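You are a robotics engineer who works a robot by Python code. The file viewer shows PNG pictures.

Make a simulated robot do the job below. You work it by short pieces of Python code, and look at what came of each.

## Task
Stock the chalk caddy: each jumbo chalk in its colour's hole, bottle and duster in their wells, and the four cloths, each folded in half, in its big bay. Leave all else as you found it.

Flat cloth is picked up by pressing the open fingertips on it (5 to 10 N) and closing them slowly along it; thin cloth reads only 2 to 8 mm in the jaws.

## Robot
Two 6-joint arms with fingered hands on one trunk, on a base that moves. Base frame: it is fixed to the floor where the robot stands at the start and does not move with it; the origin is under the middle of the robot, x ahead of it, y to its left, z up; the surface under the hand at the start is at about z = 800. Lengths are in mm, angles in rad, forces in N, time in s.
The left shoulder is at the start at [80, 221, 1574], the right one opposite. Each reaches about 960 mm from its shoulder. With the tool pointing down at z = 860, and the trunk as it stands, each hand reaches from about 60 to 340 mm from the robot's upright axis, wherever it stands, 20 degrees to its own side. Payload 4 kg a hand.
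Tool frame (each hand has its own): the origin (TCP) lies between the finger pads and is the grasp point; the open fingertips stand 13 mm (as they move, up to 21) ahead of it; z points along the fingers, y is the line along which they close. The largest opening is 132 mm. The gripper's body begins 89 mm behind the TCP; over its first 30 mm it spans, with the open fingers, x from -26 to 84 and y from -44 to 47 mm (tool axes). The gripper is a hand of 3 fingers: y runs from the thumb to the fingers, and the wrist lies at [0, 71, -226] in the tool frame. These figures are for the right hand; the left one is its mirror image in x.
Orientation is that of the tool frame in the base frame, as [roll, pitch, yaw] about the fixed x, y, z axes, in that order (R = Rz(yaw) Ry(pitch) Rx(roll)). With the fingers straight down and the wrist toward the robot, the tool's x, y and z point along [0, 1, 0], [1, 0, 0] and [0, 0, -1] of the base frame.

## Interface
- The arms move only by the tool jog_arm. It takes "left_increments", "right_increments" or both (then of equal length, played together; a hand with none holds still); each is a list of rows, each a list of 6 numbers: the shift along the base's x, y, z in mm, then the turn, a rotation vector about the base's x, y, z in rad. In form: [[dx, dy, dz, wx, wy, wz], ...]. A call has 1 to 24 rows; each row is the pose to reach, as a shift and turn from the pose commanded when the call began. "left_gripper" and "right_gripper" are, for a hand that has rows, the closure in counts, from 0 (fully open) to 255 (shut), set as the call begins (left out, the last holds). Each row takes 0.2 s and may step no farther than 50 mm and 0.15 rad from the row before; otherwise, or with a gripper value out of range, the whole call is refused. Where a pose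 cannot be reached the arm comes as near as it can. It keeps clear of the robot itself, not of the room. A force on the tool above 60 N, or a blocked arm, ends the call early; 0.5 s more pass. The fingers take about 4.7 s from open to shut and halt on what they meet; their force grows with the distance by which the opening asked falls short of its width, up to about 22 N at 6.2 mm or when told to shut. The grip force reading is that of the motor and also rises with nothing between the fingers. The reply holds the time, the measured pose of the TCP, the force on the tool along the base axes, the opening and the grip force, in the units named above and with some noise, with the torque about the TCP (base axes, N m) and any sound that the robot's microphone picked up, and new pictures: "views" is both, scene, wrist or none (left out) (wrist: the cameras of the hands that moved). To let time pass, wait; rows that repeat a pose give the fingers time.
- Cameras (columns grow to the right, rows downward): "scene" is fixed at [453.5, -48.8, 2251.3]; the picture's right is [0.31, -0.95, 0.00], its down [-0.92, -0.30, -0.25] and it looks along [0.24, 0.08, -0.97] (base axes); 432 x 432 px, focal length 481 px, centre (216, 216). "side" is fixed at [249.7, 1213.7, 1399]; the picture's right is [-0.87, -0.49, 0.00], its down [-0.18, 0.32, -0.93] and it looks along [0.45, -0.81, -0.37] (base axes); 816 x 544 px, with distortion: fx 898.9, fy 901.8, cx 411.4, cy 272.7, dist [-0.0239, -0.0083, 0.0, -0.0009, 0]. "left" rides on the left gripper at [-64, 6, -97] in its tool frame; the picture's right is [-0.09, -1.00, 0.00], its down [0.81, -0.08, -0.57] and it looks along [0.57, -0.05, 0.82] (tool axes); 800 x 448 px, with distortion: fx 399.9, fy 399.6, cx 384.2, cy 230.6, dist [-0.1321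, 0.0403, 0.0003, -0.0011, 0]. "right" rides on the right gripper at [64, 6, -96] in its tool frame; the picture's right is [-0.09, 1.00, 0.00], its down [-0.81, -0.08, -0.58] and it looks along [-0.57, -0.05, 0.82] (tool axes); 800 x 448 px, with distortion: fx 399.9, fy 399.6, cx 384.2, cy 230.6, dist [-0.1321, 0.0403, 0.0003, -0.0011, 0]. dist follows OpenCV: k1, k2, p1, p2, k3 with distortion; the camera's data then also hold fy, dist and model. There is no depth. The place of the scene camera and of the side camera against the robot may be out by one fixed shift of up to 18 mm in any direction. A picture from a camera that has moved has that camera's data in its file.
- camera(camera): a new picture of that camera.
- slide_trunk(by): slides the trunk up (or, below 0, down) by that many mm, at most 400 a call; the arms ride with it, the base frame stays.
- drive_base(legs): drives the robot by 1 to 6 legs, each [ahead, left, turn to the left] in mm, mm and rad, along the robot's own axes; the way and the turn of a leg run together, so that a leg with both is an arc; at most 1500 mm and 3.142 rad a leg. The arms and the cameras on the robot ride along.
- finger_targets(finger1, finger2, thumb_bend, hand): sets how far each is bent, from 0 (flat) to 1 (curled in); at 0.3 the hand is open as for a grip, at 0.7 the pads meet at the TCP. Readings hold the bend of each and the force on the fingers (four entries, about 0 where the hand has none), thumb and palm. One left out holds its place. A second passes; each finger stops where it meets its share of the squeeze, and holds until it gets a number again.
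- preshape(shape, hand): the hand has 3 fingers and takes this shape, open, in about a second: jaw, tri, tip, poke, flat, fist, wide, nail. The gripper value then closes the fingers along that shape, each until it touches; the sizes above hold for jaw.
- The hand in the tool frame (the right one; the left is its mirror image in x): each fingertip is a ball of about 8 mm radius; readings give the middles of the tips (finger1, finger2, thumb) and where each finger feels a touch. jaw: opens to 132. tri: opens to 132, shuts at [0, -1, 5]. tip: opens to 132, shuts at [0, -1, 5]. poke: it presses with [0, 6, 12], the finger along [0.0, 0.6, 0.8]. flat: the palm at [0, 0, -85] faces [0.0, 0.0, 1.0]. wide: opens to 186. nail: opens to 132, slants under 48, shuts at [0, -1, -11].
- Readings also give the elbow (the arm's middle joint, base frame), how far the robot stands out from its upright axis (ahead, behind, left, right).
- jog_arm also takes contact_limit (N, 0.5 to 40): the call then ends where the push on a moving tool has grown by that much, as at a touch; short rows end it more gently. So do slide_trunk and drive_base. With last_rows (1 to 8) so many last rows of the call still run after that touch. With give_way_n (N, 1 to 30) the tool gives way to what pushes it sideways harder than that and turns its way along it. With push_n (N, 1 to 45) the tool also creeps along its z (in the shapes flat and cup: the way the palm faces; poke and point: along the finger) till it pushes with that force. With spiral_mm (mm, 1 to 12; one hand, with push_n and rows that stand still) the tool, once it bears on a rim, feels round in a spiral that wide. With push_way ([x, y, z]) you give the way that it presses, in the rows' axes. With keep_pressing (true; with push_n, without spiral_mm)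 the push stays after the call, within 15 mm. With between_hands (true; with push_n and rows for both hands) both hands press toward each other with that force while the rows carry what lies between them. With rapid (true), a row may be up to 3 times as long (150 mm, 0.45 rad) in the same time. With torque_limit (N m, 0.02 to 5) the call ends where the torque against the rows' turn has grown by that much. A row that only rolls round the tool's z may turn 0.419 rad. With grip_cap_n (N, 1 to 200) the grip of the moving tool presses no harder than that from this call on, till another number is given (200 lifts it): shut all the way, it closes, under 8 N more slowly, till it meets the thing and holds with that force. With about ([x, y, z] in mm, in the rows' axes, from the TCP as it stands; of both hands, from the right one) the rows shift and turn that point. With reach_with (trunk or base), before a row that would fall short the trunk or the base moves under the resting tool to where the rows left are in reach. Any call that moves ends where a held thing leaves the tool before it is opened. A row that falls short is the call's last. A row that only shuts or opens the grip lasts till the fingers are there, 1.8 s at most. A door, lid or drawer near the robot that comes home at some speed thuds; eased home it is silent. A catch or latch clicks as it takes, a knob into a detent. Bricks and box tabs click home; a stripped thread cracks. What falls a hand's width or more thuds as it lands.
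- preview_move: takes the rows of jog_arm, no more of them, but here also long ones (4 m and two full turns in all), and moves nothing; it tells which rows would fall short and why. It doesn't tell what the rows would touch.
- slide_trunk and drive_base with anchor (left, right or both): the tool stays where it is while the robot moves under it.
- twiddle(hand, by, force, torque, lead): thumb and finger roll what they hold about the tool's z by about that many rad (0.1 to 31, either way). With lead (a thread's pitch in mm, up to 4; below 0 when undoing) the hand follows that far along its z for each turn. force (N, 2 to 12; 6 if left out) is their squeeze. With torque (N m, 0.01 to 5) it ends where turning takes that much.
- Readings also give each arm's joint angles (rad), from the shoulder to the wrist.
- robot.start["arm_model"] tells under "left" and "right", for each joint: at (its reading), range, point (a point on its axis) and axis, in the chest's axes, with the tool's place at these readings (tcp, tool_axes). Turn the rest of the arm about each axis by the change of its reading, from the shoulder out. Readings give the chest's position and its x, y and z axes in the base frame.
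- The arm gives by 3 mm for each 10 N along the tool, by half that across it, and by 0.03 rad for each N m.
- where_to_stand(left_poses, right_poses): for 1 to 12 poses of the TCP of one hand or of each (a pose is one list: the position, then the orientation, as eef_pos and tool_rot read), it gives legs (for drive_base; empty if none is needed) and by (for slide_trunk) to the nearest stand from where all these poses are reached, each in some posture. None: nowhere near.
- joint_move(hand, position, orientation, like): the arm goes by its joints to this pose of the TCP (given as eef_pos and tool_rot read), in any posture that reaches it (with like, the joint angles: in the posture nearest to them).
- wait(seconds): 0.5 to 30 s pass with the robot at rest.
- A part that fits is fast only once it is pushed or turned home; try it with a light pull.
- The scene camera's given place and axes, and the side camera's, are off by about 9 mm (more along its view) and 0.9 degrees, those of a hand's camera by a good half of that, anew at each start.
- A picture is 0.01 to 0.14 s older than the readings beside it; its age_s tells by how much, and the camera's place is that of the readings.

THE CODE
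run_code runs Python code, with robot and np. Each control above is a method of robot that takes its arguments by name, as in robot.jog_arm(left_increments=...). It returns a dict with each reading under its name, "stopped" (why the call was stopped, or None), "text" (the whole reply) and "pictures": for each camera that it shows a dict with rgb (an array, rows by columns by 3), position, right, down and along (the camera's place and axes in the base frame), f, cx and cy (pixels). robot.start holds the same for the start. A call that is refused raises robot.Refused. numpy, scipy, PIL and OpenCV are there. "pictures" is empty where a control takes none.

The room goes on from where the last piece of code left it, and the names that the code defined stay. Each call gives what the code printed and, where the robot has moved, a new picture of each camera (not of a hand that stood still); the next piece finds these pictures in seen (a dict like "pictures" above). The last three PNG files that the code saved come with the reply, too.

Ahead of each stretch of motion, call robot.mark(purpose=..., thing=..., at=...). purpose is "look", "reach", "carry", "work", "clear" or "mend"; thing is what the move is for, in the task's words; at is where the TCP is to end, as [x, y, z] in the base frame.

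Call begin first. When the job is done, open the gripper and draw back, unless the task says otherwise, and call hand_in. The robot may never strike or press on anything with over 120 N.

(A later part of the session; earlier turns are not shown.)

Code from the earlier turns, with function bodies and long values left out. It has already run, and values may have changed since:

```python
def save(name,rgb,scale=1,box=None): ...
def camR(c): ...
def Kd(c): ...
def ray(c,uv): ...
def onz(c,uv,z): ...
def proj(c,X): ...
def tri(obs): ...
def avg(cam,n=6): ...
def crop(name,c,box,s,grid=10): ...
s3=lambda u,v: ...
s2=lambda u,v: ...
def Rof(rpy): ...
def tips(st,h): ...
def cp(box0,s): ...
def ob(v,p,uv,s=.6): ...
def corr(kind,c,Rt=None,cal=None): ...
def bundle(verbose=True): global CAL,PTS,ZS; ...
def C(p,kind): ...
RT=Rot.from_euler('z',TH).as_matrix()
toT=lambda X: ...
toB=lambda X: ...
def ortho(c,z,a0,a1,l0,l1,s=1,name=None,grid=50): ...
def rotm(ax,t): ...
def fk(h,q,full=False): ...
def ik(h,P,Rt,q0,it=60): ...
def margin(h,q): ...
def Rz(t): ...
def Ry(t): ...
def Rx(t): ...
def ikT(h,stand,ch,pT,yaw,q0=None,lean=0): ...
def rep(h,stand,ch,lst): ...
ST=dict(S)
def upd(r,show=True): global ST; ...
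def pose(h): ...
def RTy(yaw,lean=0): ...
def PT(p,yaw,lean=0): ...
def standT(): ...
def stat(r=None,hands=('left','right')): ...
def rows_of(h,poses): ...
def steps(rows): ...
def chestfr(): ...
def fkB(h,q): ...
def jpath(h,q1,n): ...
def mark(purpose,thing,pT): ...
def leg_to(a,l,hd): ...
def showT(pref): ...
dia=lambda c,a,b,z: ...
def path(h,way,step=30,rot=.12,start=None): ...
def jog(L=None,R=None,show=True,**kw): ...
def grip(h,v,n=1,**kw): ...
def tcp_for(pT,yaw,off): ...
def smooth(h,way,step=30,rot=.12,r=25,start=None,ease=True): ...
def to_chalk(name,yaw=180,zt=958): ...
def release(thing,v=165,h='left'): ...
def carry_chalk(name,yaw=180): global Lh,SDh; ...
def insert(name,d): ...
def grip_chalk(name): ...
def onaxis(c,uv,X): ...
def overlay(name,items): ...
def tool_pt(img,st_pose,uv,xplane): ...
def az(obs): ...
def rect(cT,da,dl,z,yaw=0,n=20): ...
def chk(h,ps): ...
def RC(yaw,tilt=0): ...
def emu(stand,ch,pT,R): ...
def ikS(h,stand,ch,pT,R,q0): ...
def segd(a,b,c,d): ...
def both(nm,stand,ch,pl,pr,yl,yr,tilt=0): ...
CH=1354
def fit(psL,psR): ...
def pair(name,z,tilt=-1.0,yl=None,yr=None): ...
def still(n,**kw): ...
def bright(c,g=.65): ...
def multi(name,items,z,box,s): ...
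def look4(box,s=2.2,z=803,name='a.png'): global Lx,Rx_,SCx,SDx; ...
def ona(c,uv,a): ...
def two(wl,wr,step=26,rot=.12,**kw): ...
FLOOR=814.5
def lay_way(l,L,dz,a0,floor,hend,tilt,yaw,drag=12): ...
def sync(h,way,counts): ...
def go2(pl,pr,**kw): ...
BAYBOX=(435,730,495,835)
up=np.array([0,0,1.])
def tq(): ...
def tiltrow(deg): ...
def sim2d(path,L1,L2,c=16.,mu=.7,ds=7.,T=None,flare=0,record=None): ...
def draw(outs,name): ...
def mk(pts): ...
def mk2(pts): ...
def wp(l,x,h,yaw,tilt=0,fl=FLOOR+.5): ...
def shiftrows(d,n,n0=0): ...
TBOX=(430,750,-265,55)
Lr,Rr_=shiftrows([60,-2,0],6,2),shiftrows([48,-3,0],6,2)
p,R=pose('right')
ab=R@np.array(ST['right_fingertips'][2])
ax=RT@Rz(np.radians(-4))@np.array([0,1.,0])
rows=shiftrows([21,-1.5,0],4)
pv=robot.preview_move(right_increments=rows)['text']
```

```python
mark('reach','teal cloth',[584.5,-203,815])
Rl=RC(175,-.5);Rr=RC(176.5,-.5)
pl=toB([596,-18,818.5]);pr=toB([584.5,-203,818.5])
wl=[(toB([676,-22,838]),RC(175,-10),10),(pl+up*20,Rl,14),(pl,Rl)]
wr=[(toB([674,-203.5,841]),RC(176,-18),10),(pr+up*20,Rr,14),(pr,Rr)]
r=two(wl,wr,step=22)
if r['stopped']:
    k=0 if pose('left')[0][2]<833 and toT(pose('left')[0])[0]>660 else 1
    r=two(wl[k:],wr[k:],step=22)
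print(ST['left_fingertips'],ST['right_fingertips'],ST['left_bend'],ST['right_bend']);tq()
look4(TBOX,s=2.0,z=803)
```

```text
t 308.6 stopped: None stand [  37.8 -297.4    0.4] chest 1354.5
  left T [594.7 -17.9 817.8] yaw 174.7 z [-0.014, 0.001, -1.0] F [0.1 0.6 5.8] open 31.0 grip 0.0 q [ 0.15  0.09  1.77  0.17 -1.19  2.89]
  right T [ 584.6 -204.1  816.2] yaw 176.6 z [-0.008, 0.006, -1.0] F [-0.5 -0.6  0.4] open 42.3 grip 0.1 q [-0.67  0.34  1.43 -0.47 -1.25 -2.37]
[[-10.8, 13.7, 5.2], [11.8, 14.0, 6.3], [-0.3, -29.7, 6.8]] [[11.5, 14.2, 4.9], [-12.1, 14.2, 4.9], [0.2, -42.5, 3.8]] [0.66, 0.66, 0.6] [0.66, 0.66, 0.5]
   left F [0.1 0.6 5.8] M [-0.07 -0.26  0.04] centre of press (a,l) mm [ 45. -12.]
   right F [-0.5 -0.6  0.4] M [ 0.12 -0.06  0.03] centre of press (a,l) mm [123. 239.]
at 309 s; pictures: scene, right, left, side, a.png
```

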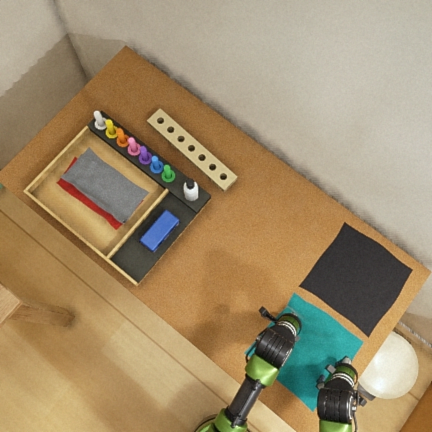

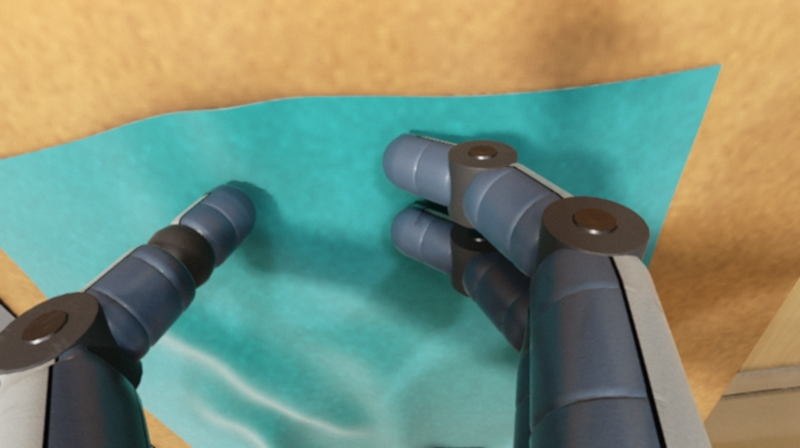

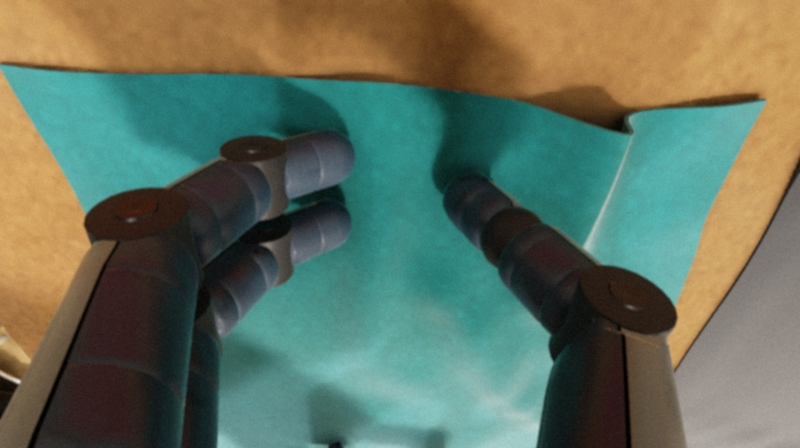

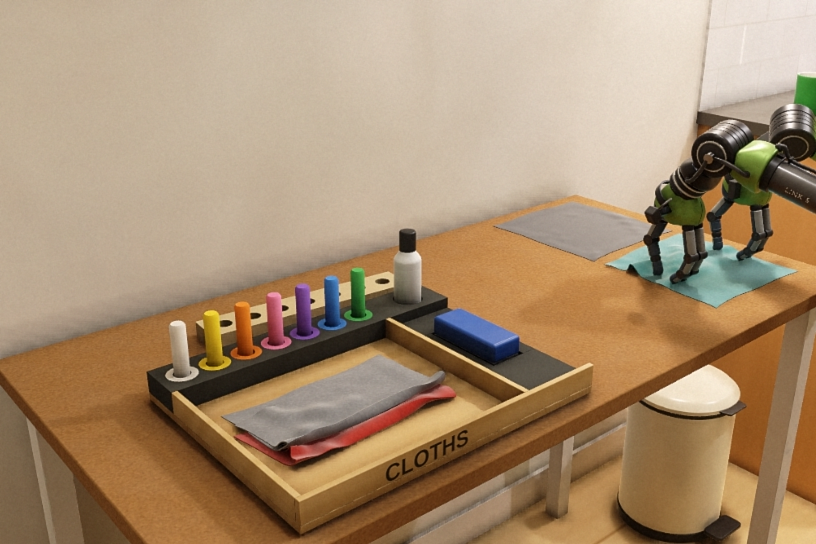

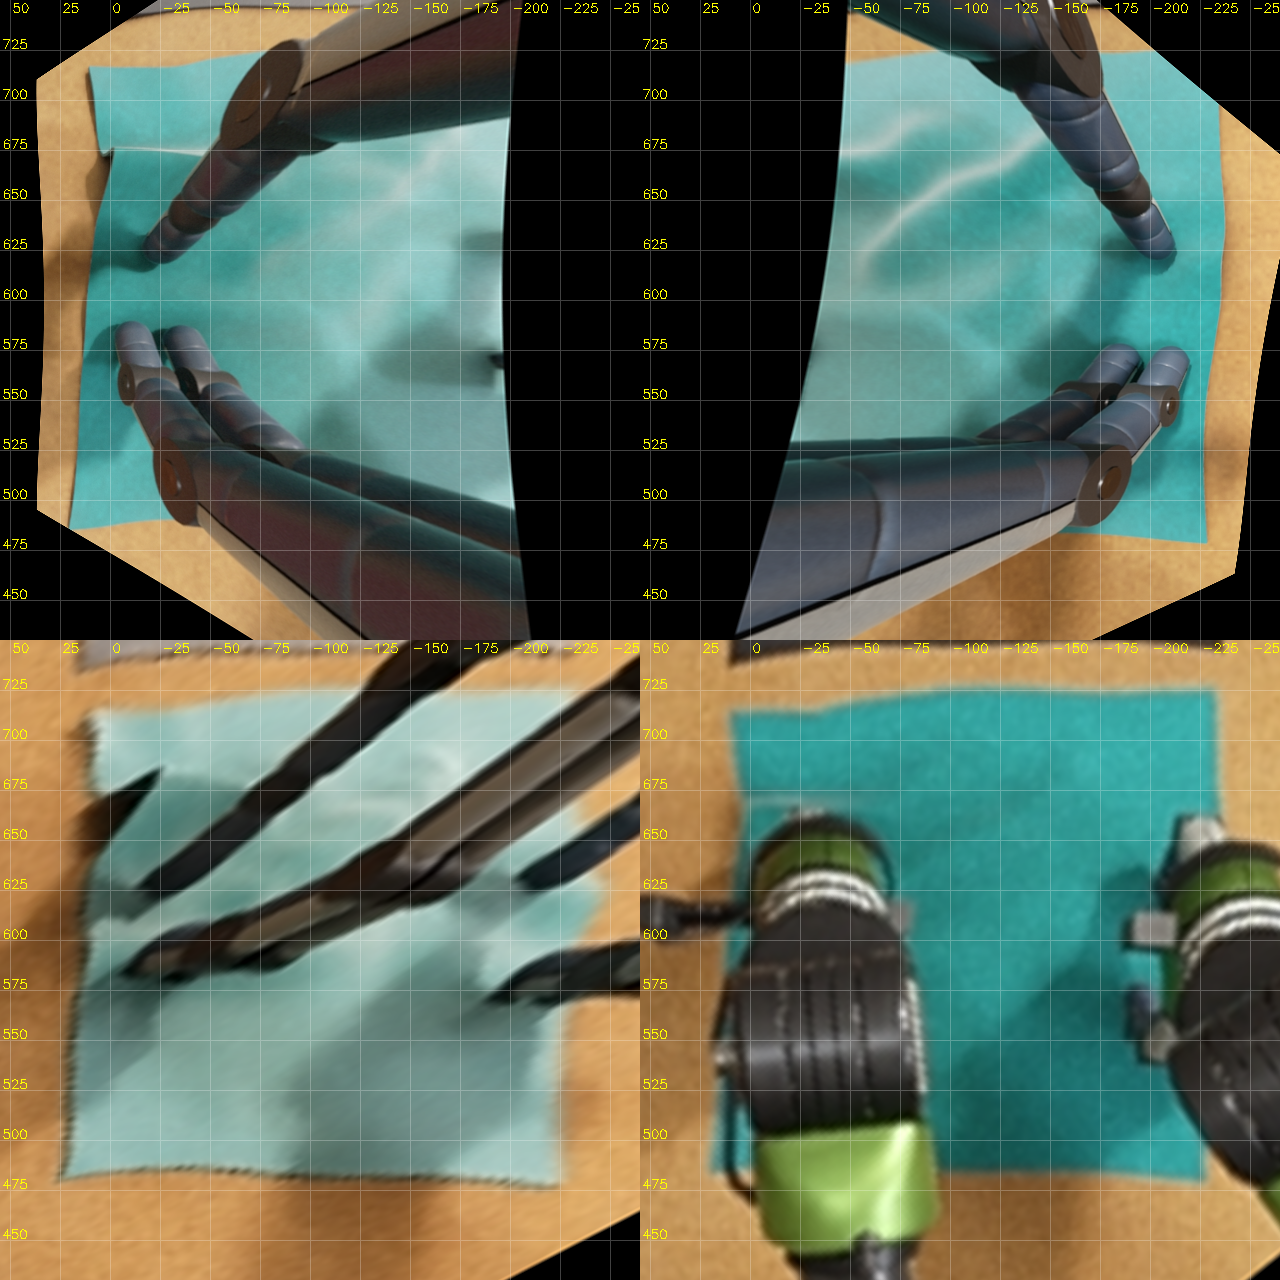

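```python
r=jog([(toB([596,-18,824.5]),Rl),(toB([597.5,-18,824.5]),Rl)],[(toB([587,-204,820]),Rr),(toB([590.5,-204,820]),Rr)])
r=upd(robot.finger_targets(finger1=.66,finger2=.66,thumb_bend=.5,hand='left'),False);print(ST['left_fingertips'],ST['left_bend'])
mark('work','teal cloth',[590.5,-204,815])
r=jog([(toB([597.5,-18,820]),Rl),(toB([597.5,-18,817.5]),Rl)],[(toB([590.5,-204,818]),Rr),(toB([590.5,-204,817.5]),Rr)]);tq()
assert not r['stopped']
r=still(4,push_n=4.5);tq()
```

```text
t 310.3 stopped: None stand [  37.8 -297.4    0.4] chest 1354.3
  left T [596.4 -17.1 821.5] yaw 175.4 z [-0.014, -0.001, -1.0] F [0.4 0.5 0.2] open 31.3 grip 0.0 q [ 0.15  0.1   1.77  0.16 -1.2   2.9 ]
  right T [ 590.7 -204.2  819.3] yaw 176.5 z [-0.011, -0.006, -1.0] F [-0.2 -0.5  0. ] open 42.3 grip 0.1 q [-0.67  0.36  1.41 -0.47 -1.26 -2.38]
[[-10.8, 13.7, 5.2], [11.8, 14.0, 6.3], [0.0, -42.1, 3.5]] [0.66, 0.66, 0.5]
t 311.9 stopped: None stand [  37.8 -297.4    0.4] chest 1354.3
  left T [597.8 -18.  817.4] yaw 174.7 z [-0.008, 0.005, -1.0] F [-0.9  0.4  0.3] open 42.3 grip 0.2 q [ 0.14  0.1   1.76  0.16 -1.19  2.89]
  right T [ 590.3 -204.1  817.9] yaw 176.6 z [-0.01, 0.005, -1.0] F [ 0.3  0.1 -0.2] open 42.3 grip 0.1 q [-0.66  0.35  1.42 -0.46 -1.25 -2.38]
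   left F [-0.9  0.4  0.3] M [-0.07 -0.13  0.03] centre of press (a,l) mm [ 265. -135.]
   right F [ 0.3  0.1 -0.2] M [-0.03  0.05  0.01] centre of press (a,l) mm [-105.  -61.]
t 313.0 stopped: None stand [  37.7 -297.5    0.4] chest 1354.5
  left T [597.5 -18.1 815.2] yaw 174.9 z [-0.006, 0.006, -1.0] F [-0.4  1.   4.3] open 42.3 grip 0.1 q [ 0.14  0.09  1.75  0.16 -1.18  2.89]
  right T [ 590.6 -203.9  815. ] yaw 176.5 z [-0.006, 0.003, -1.0] F [-1.1 -0.4  5.2] open 42.3 grip 0.1 q [-0.67  0.35  1.41 -0.47 -1.24 -2.37]
   left [[-10.8, 13.7, 5.2], [12.7, 13.9, 4.5], [0.0, -42.1, 3.5]] [0.0, 0.1, 0.0, 0.0, 0.0, 0.1]
   right [[11.5, 14.2, 4.9], [-12.1, 14.2, 4.9], [0.2, -42.5, 3.8]] [0.1, 0.0, 0.0, 0.0, 0.0, 0.0]
   left F [-0.4  1.   4.3] M [-0.04 -0.07  0.02] centre of press (a,l) mm [16. -9.]
   right F [-1.1 -0.4  5.2] M [-0.09 -0.02 -0.03] centre of press (a,l) mm [  4. -17.]
at 313 s; pictures: scene, right, left, side
```

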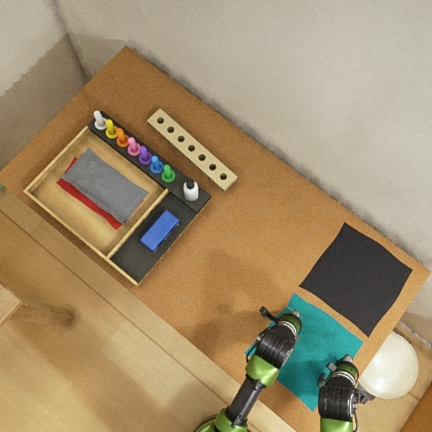

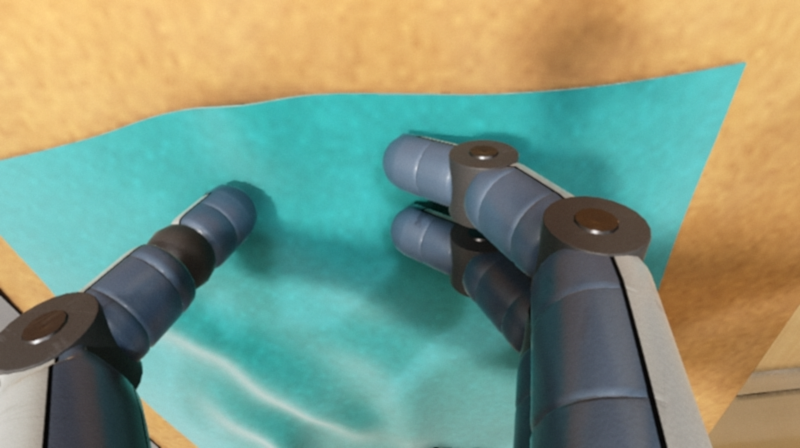

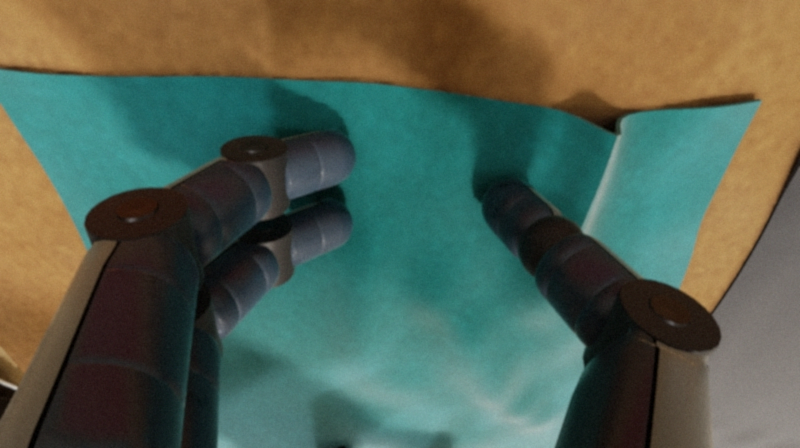

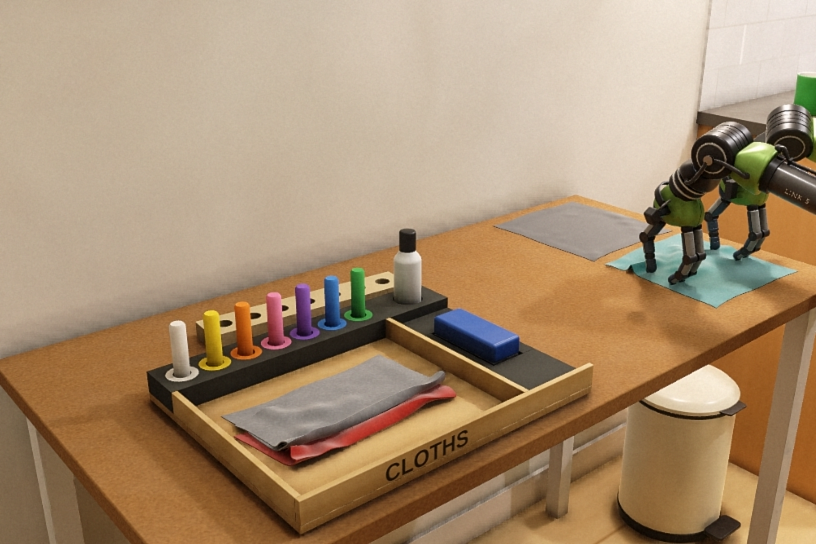

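```python
for h in('right','left'):
    r=upd(robot.finger_targets(thumb_bend=.68,hand=h),False);stat(r,[h]);print(ST[h+'_fingertips'],ST[h+'_finger forces'],ST[h+'_bend'])
tq();look4(TBOX,s=2.0,z=803)
```

```text
t 314.2 stopped: None stand [  37.8 -297.4    0.4] chest 1354.4
  right T [ 592.8 -203.5  816. ] yaw 176.6 z [0.002, 0.005, -1.0] F [4.4 0.1 6.4] open 18.8 grip 0.1 q [-0.67  0.35  1.41 -0.47 -1.23 -2.37]
[[11.5, 14.2, 4.9], [-11.5, 14.7, 5.3], [-0.2, -17.3, 5.4]] [0.0, 0.0, 0.0, 0.0, 0.1, 0.0] [0.66, 0.66, 0.66]
t 315.3 stopped: None stand [  37.8 -297.4    0.4] chest 1354.4
  left T [599.7 -18.6 816.8] yaw 174.7 z [0.001, 0.005, -1.0] F [ 4.4 -0.5  6.4] open 19.1 grip 0.0 q [ 0.14  0.09  1.76  0.16 -1.17  2.89]
[[-10.8, 13.7, 5.2], [12.8, 13.2, 6.1], [0.0, -18.8, 6.0]] [0.0, 0.1, 0.1, 0.0, 0.0, 0.1] [0.66, 0.66, 0.67]
   left F [ 4.4 -0.5  6.4] M [-0.04 -0.14  0.01] centre of press (a,l) mm [23. -6.]
   right F [4.  0.7 6.1] M [-0.06 -0.06  0.01] centre of press (a,l) mm [  9. -11.]
at 315 s; pictures: scene, right, left, side, a.png
```

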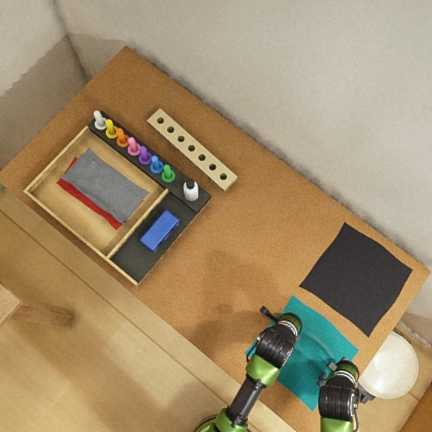

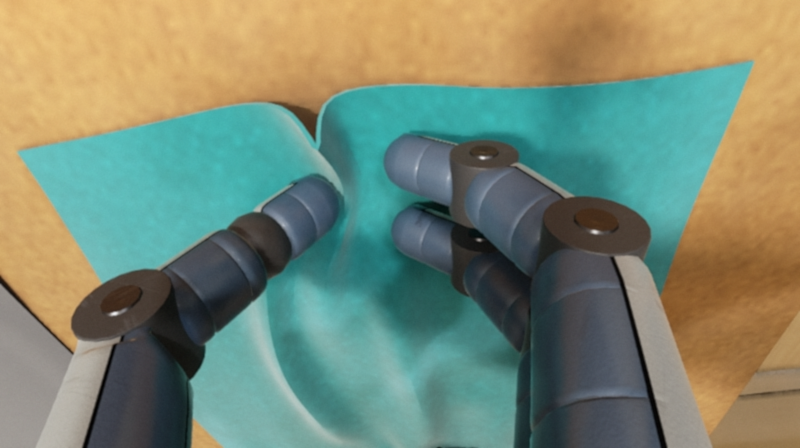

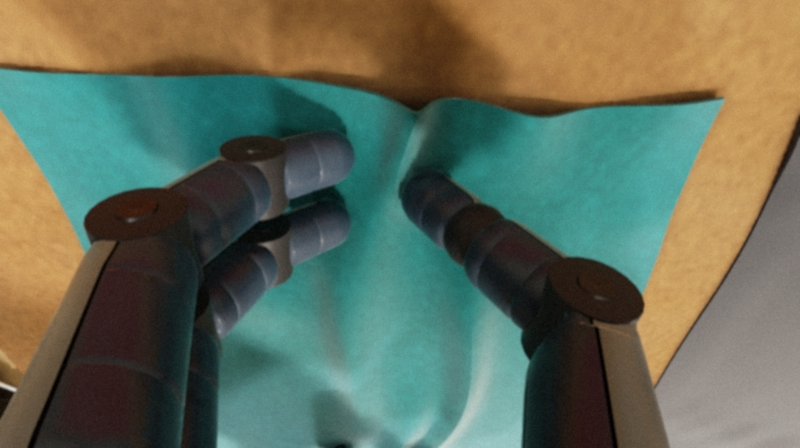

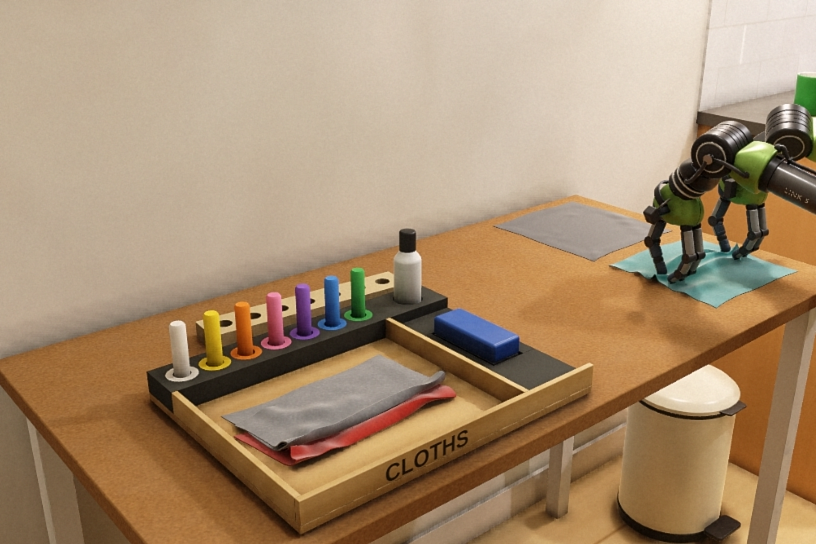

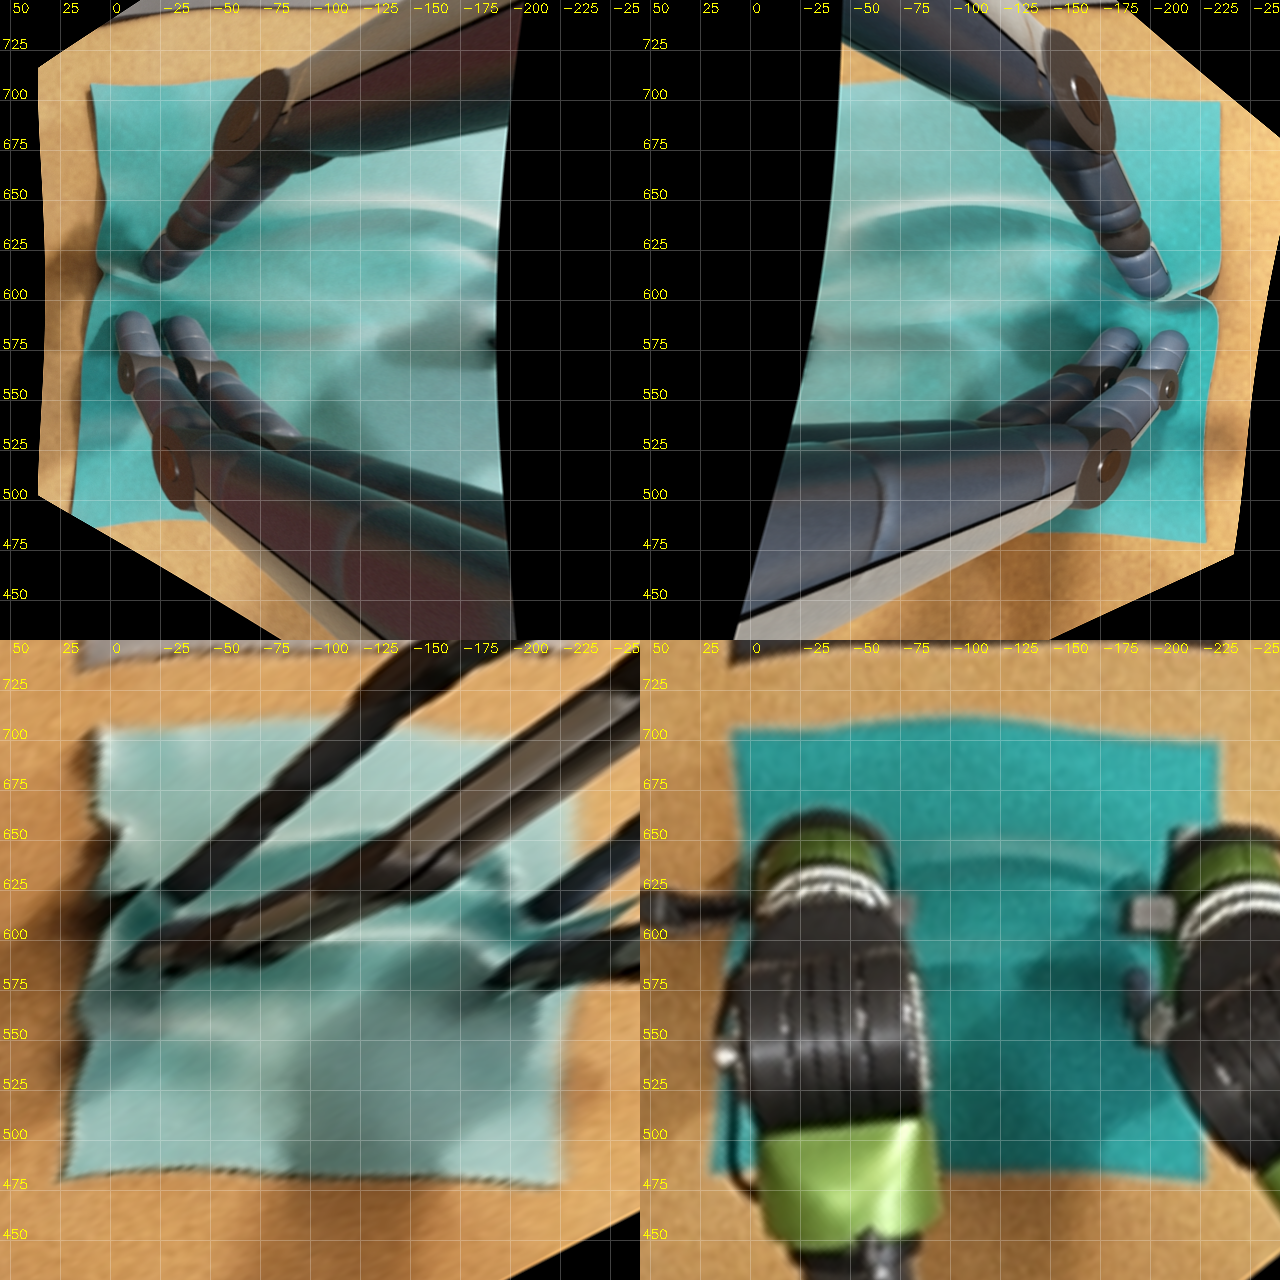

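```python
r=still(6,push_n=5,left_gripper=255,right_gripper=255);tq()
look4(TBOX,s=2.0,z=803)
```

```text
t 317.2 stopped: None stand [  37.8 -297.4    0.4] chest 1354.3
  left T [597.1 -19.2 815.1] yaw 174.7 z [-0.01, 0.003, -1.0] F [-0.6 -2.6  1.5] open 0.9 grip 22.1 q [ 0.14  0.09  1.76  0.16 -1.18  2.89]
  right T [ 591.  -202.8  814.7] yaw 176.6 z [-0.006, 0.007, -1.0] F [1.  2.3 1.6] open 3.5 grip 22.3 q [-0.67  0.35  1.41 -0.46 -1.24 -2.37]
   left [[-12.0, 1.1, 3.7], [10.7, -1.3, 2.0], [0.8, -8.7, 2.1]] [0.0, 0.0, 0.0, 0.0, 0.0, 0.0]
   right [[12.5, 4.0, 3.3], [-12.3, 1.5, 3.7], [0.1, -12.5, 3.1]] [0.0, 0.0, 0.1, 0.1, 0.1, 0.0]
   left F [-0.6 -2.6  1.5] M [-0.18 -0.12 -0.02] centre of press (a,l) mm [  81. -119.]
   right F [1.  2.3 1.6] M [0.1  0.   0.04] centre of press (a,l) mm [-2. 59.]
at 317 s; pictures: scene, right, left, side, a.png
```

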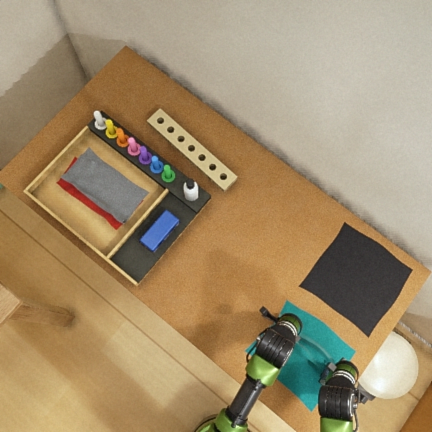

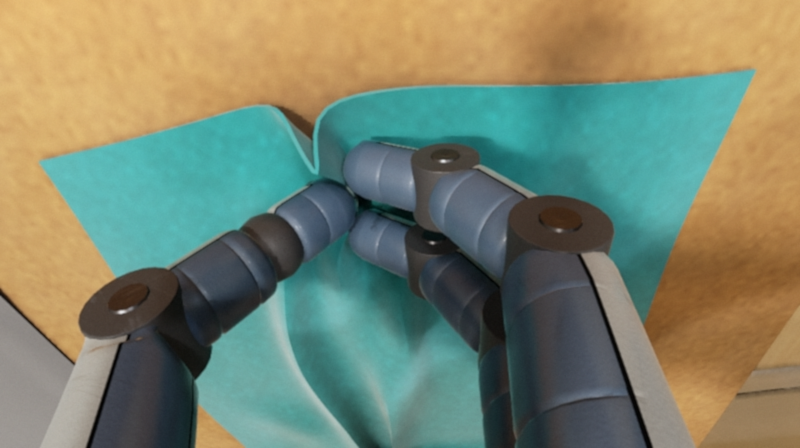

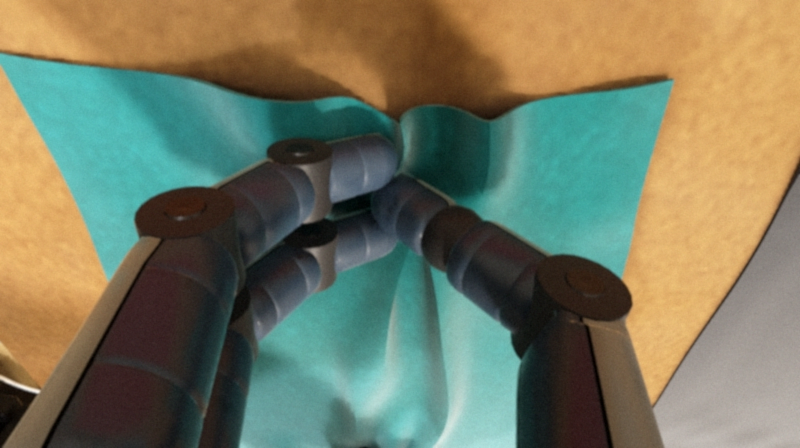

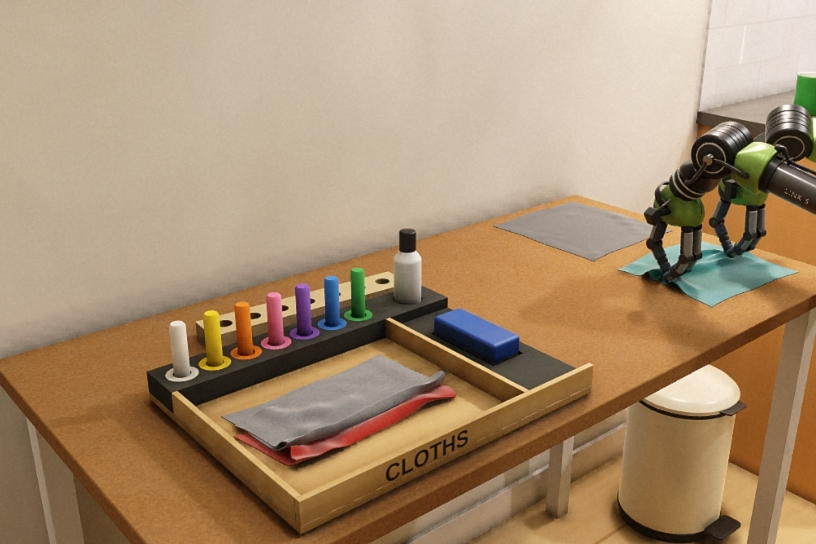

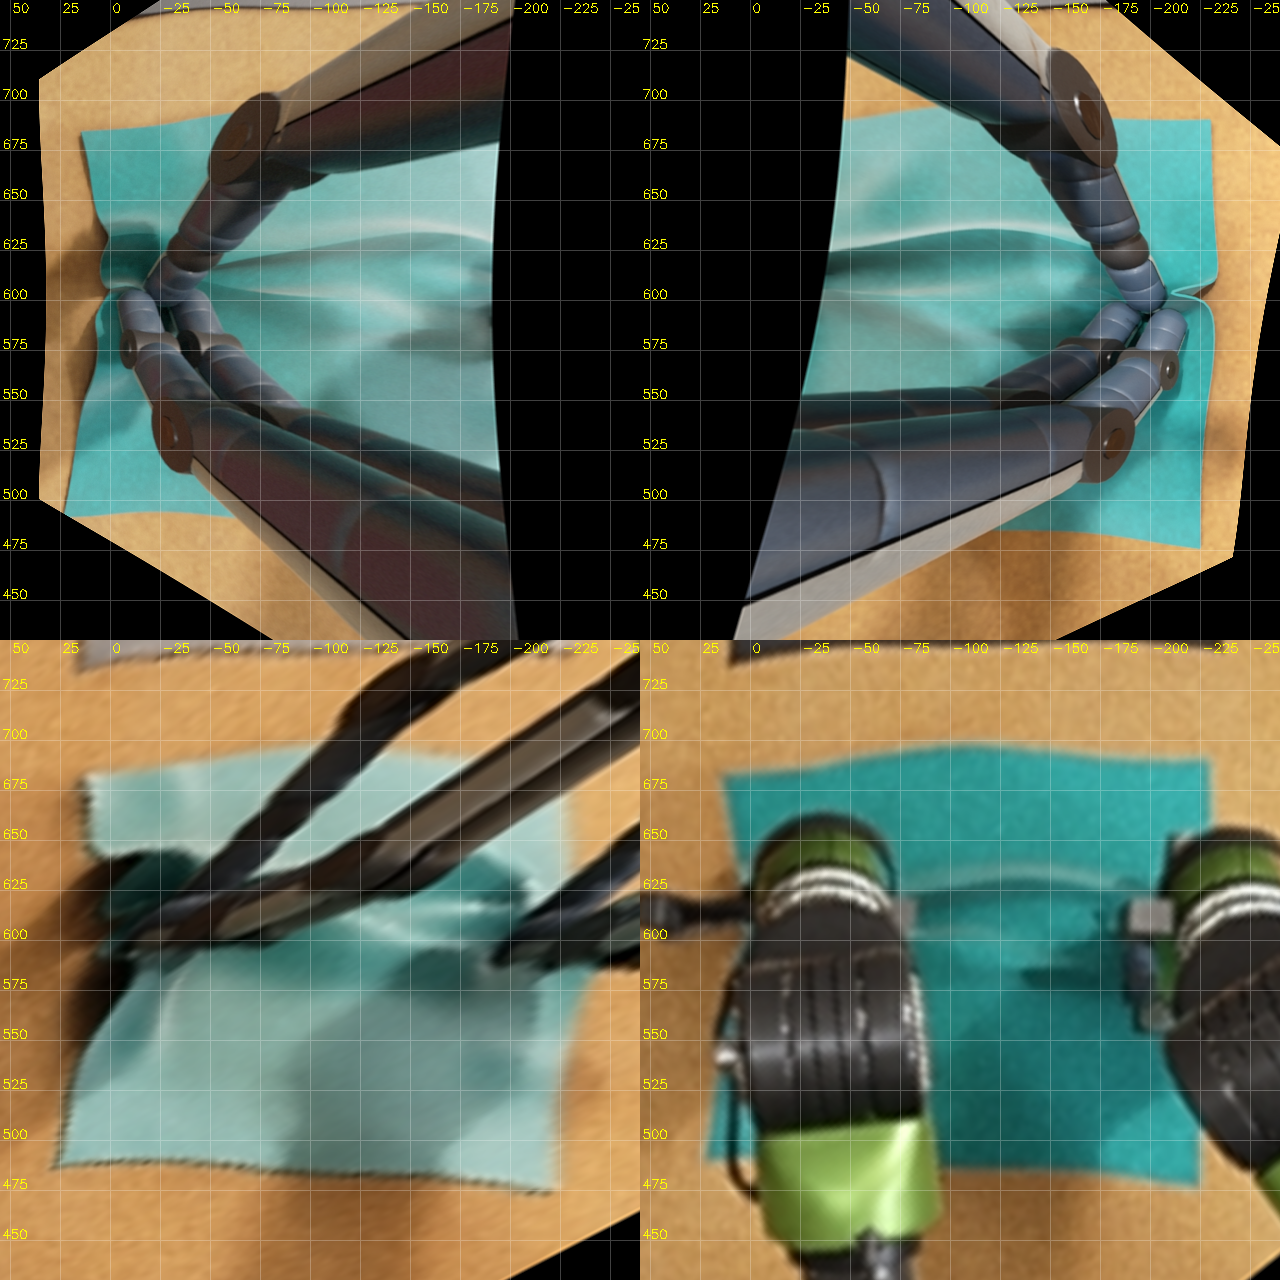

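```python
BAYST=(80,300,10)
eL=emu(BAYST,CH,(615,752,1000),RC(178));eR=emu(BAYST,CH,(615,572,1000),RC(180))
print(toT(eL[0]).round(),toT(eR[0]).round())
mark('carry','teal cloth',toT(eR[0]))
pL=toT(pose('left')[0]);pR=toT(pose('right')[0])
wl=[(toB([pL[0],pL[1]-1.5,840]),RC(174.5)),(toB([601,-16,930]),RC(173)),eL]
wr=[(toB([pR[0],pR[1]+1.5,840]),RC(176.5)),(toB([589,-195.5,930]),RC(175)),eR]
cnt=[3,5,5]
r=go2(sync('left',wl,cnt),sync('right',wr,cnt));tq()
Lx=avg('left',3);Rx_=avg('right',3);SDx=avg('side',4)
crop('a.png',SDx,(540,60,816,330),3.5,20)
```

```text
[ 641.   59. 1000.] [ 611. -118. 1000.]
t 320.8 stopped: None stand [  37.8 -297.4    0.4] chest 1354.3
  left T [641.1  61.6 999.3] yaw 168.4 z [0.001, 0.005, -1.0] F [-0.5  0.8 -0.2] open 0.0 grip 22.2 q [ 0.31  0.43  1.86  0.32 -1.66  2.75]
  right T [ 610.2 -118.4  998.4] yaw 170.3 z [0.003, -0.004, -1.0] F [ 0.5  0.2 -0.7] open 1.7 grip 22.1 q [-0.77  0.69  1.41 -0.56 -1.62 -2.36]
   left F [-0.5  0.8 -0.2] M [-0.19 -0.07 -0.02] centre of press (a,l) mm [ 142. -374.]
   right F [ 0.5  0.2 -0.7] M [0.06 0.02 0.01] centre of press (a,l) mm [-43. 112.]
at 322 s; pictures: scene, right, left, side, a.png
```

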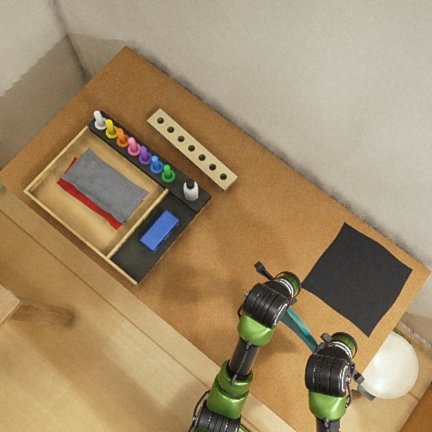

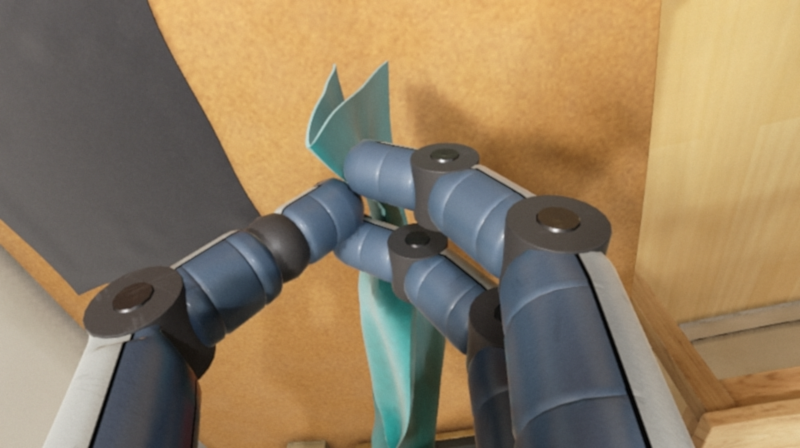

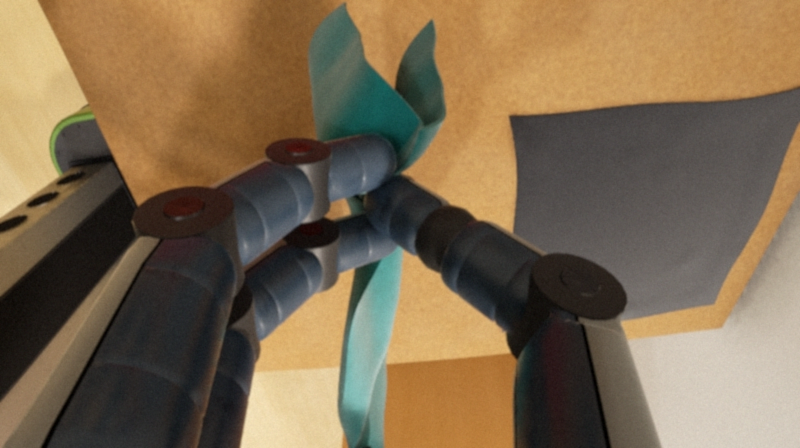

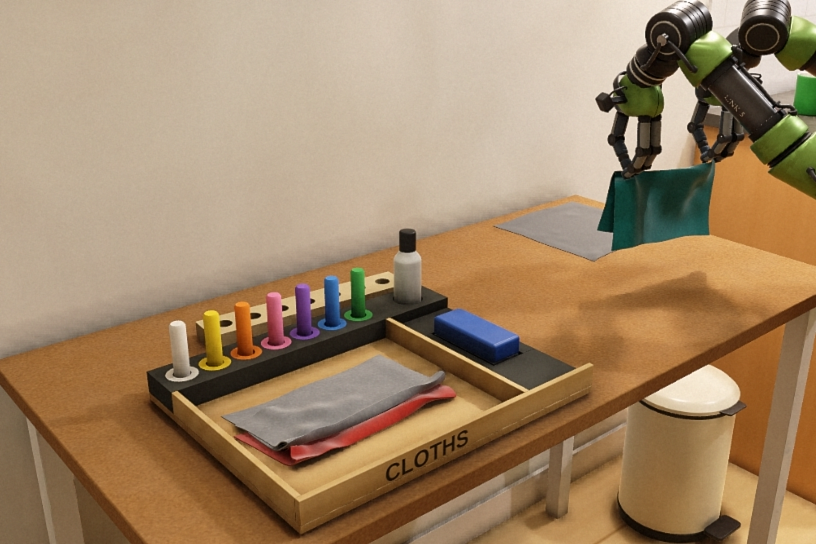

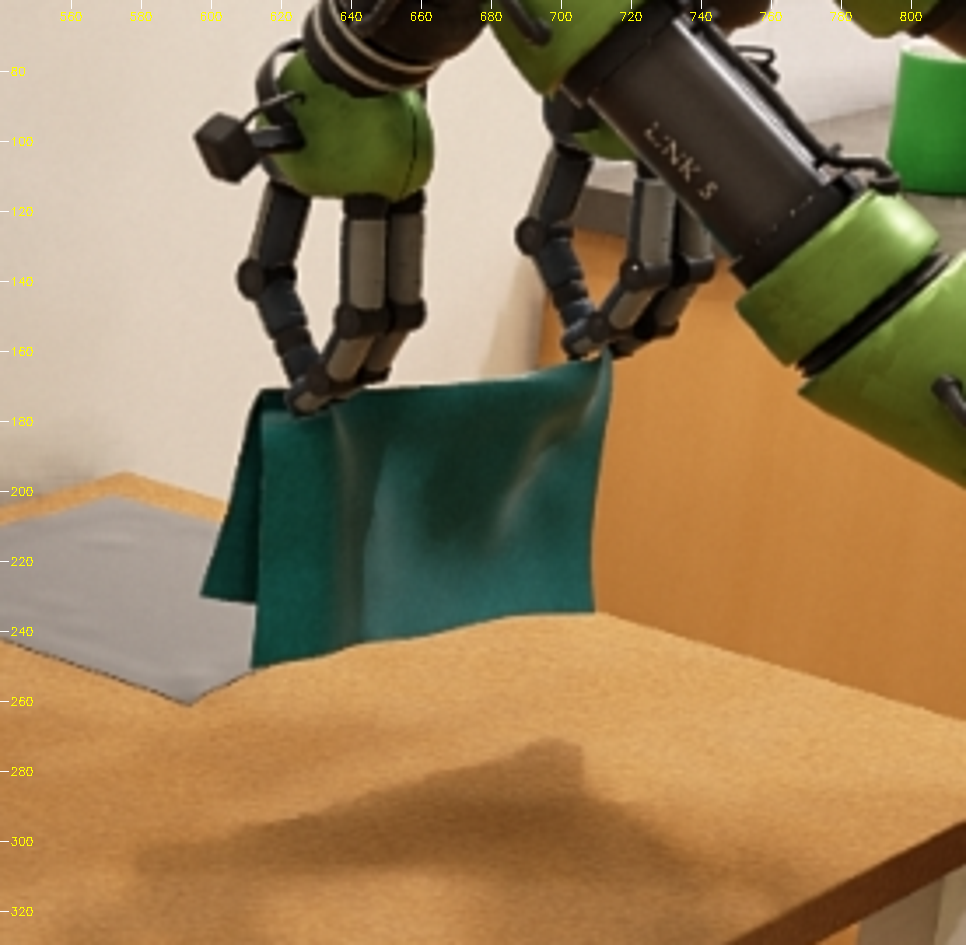

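```python
cL,cR,cS=C(Lx,'left'),C(Rx_,'right'),C(SDx,'side')
def rel(h,X): p,R=pose(h);v=R.T@(X-p);return np.round([-v[1],-v[0],v[2]],0)
for nm,h,obs in [('near-left','left',[(cS,(611.5,251)),(cL,(345,3))]),('far-left','left',[(cS,(597,230)),(cL,(432,19))]),('near-right','right',[(cS,(709.5,234.5)),(cR,(388,62))]),('top-left','left',[(cS,(613.5,171.5)),(cL,(423,124))])]:
    X,e=tri(obs);print(nm,toT(X).round(),'ahead,left,below',rel(h,X),e)
mark('carry','teal cloth',[585,572,848])
upd(robot.drive_base(legs=[leg_to(*BAYST)]))
```

```text
near-left [631. 105. 874.] ahead,left,below [-18.  40. 126.] [array([-0.3,  0. ]), array([-0.7,  0.8])]
far-left [672.  95. 896.] ahead,left,below [ 24.  39. 103.] [array([-0.5, -0. ]), array([-1.3,  1.2])]
near-right [ 599. -128.  858.] ahead,left,below [-10. -11. 140.] [array([-0.2, -0.1]), array([ 0.5, -0.4])]
top-left [659.  81. 996.] ahead,left,below [13. 23.  4.] [array([ 0.2, -0. ]), array([ 0.7, -0.7])]
t 325.7 stopped: None stand [ 83.4 300.3   9.9] chest 1354.3
  left T [616.  750.3 998.8] yaw 177.9 z [-0.0, 0.003, -1.0] F [-0.4  0.5  0.1] open 0.0 grip 21.9 q [ 0.31  0.43  1.87  0.32 -1.66  2.75]
  right T [614.4 568.3 997.9] yaw 179.8 z [-0.004, -0.009, -1.0] F [-0.1  0.5 -0.5] open 1.7 grip 22.1 q [-0.77  0.69  1.41 -0.55 -1.63 -2.36]
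at 326 s; pictures: scene, right, left, side
```

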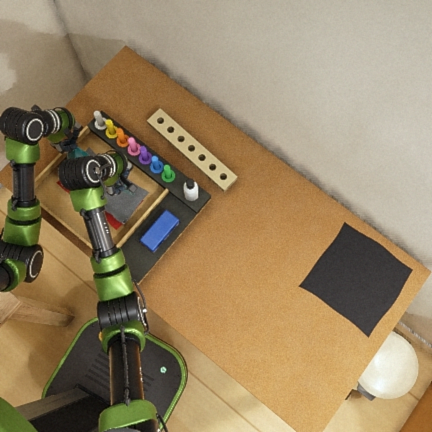

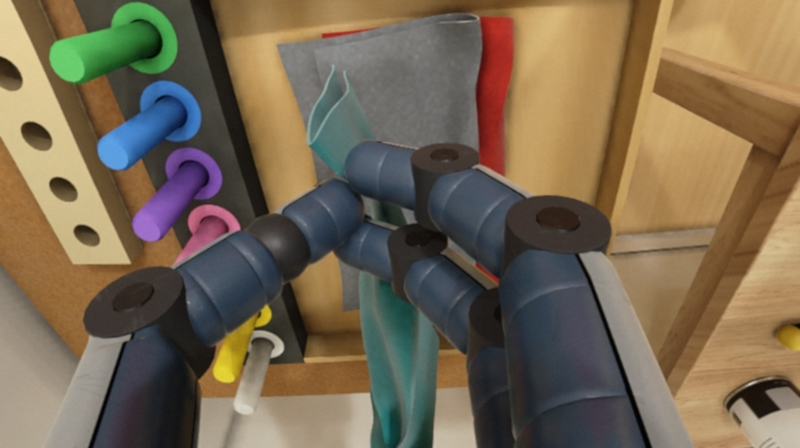

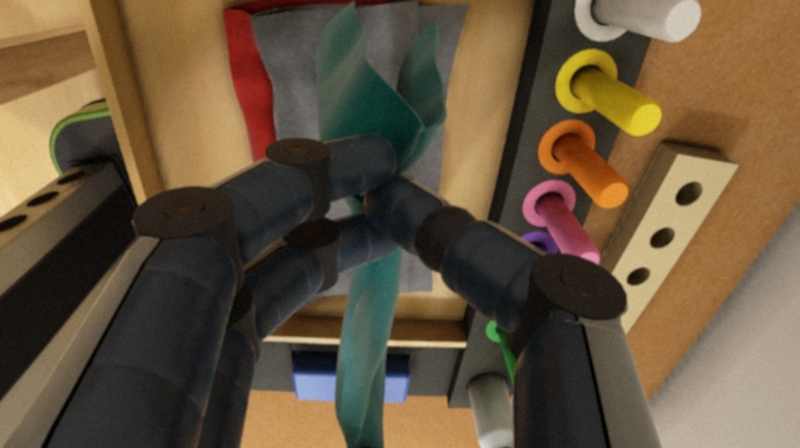

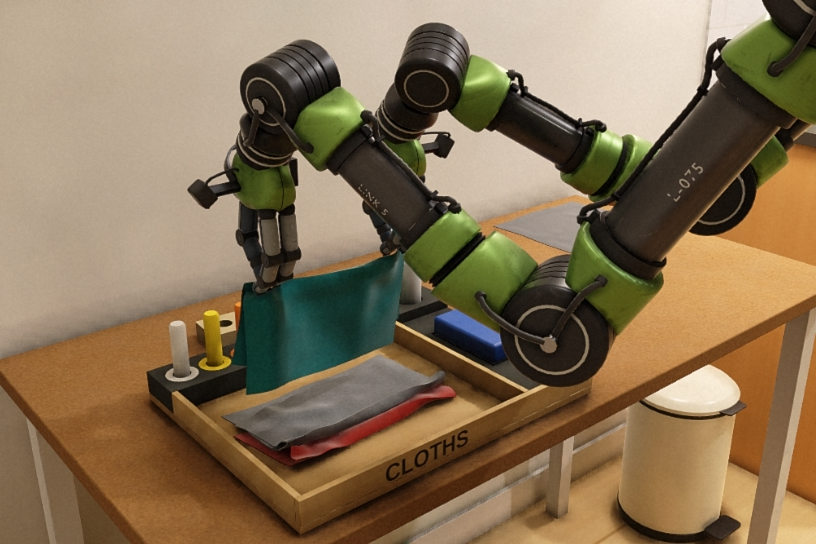

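```python
A0=683
def wp(l,x,h,yaw,tilt=0,dz=7,fl=FLOOR+.5): R=RC(yaw,tilt);return (toB([A0+x,l,fl+h])-R[:,2]*dz,R)
lL,lR=746,564
PL=[(-15,155,0),(14,135,0),(14,123,0),(-6,115,0),(-17,105,0),(-23,96,0),(-38,85,0),(-55,75,-2),(-70,66,-4),(-82,57,-6),(-90,47,-8),(-95,35,-8)]
PR=[(-18,162,0),(10,146,0),(10,134,0),(-10,126,0),(-17,116,0),(-17,106,0),(-32,95,0),(-52,82,-2),(-70,70,-4),(-86,59,-6),(-96,48,-8),(-101,35,-8)]
wl=[wp(lL,x,h,178,t,7) for x,h,t in PL];wr=[wp(lR,x,h,180,t,10) for x,h,t in PR]
cnt=[3,2,1,2,1,1,2,2,2,2,2,2]
r=go2(sync('left',wl,cnt),sync('right',wr,cnt));tq()
look4(BAYBOX,s=2.0,z=822)
```

```text
t 334.5 stopped: None stand [ 82.  294.3   9.9] chest 1354.3
  left T [589.1 744.3 857.4] yaw 177.9 z [-0.139, 0.007, -0.99] F [-0.3  0.4  0.7] open 0.0 grip 21.5 q [ 0.3   0.29  1.65  0.26 -1.44  2.67]
  right T [583.1 563.1 860.6] yaw 180.0 z [-0.142, 0.0, -0.99] F [ 0.4  0.8 -0.3] open 1.7 grip 21.9 q [-0.76  0.58  1.2  -0.44 -1.44 -2.22]
   left F [-0.3  0.4  0.7] M [-0.1  -0.04  0.02] centre of press (a,l) mm [  56. -147.]
   right F [ 0.4  0.8 -0.3] M [-0.1   0.08  0.  ] centre of press (a,l) mm [-156. -209.]
at 336 s; pictures: scene, right, left, side, a.png
```

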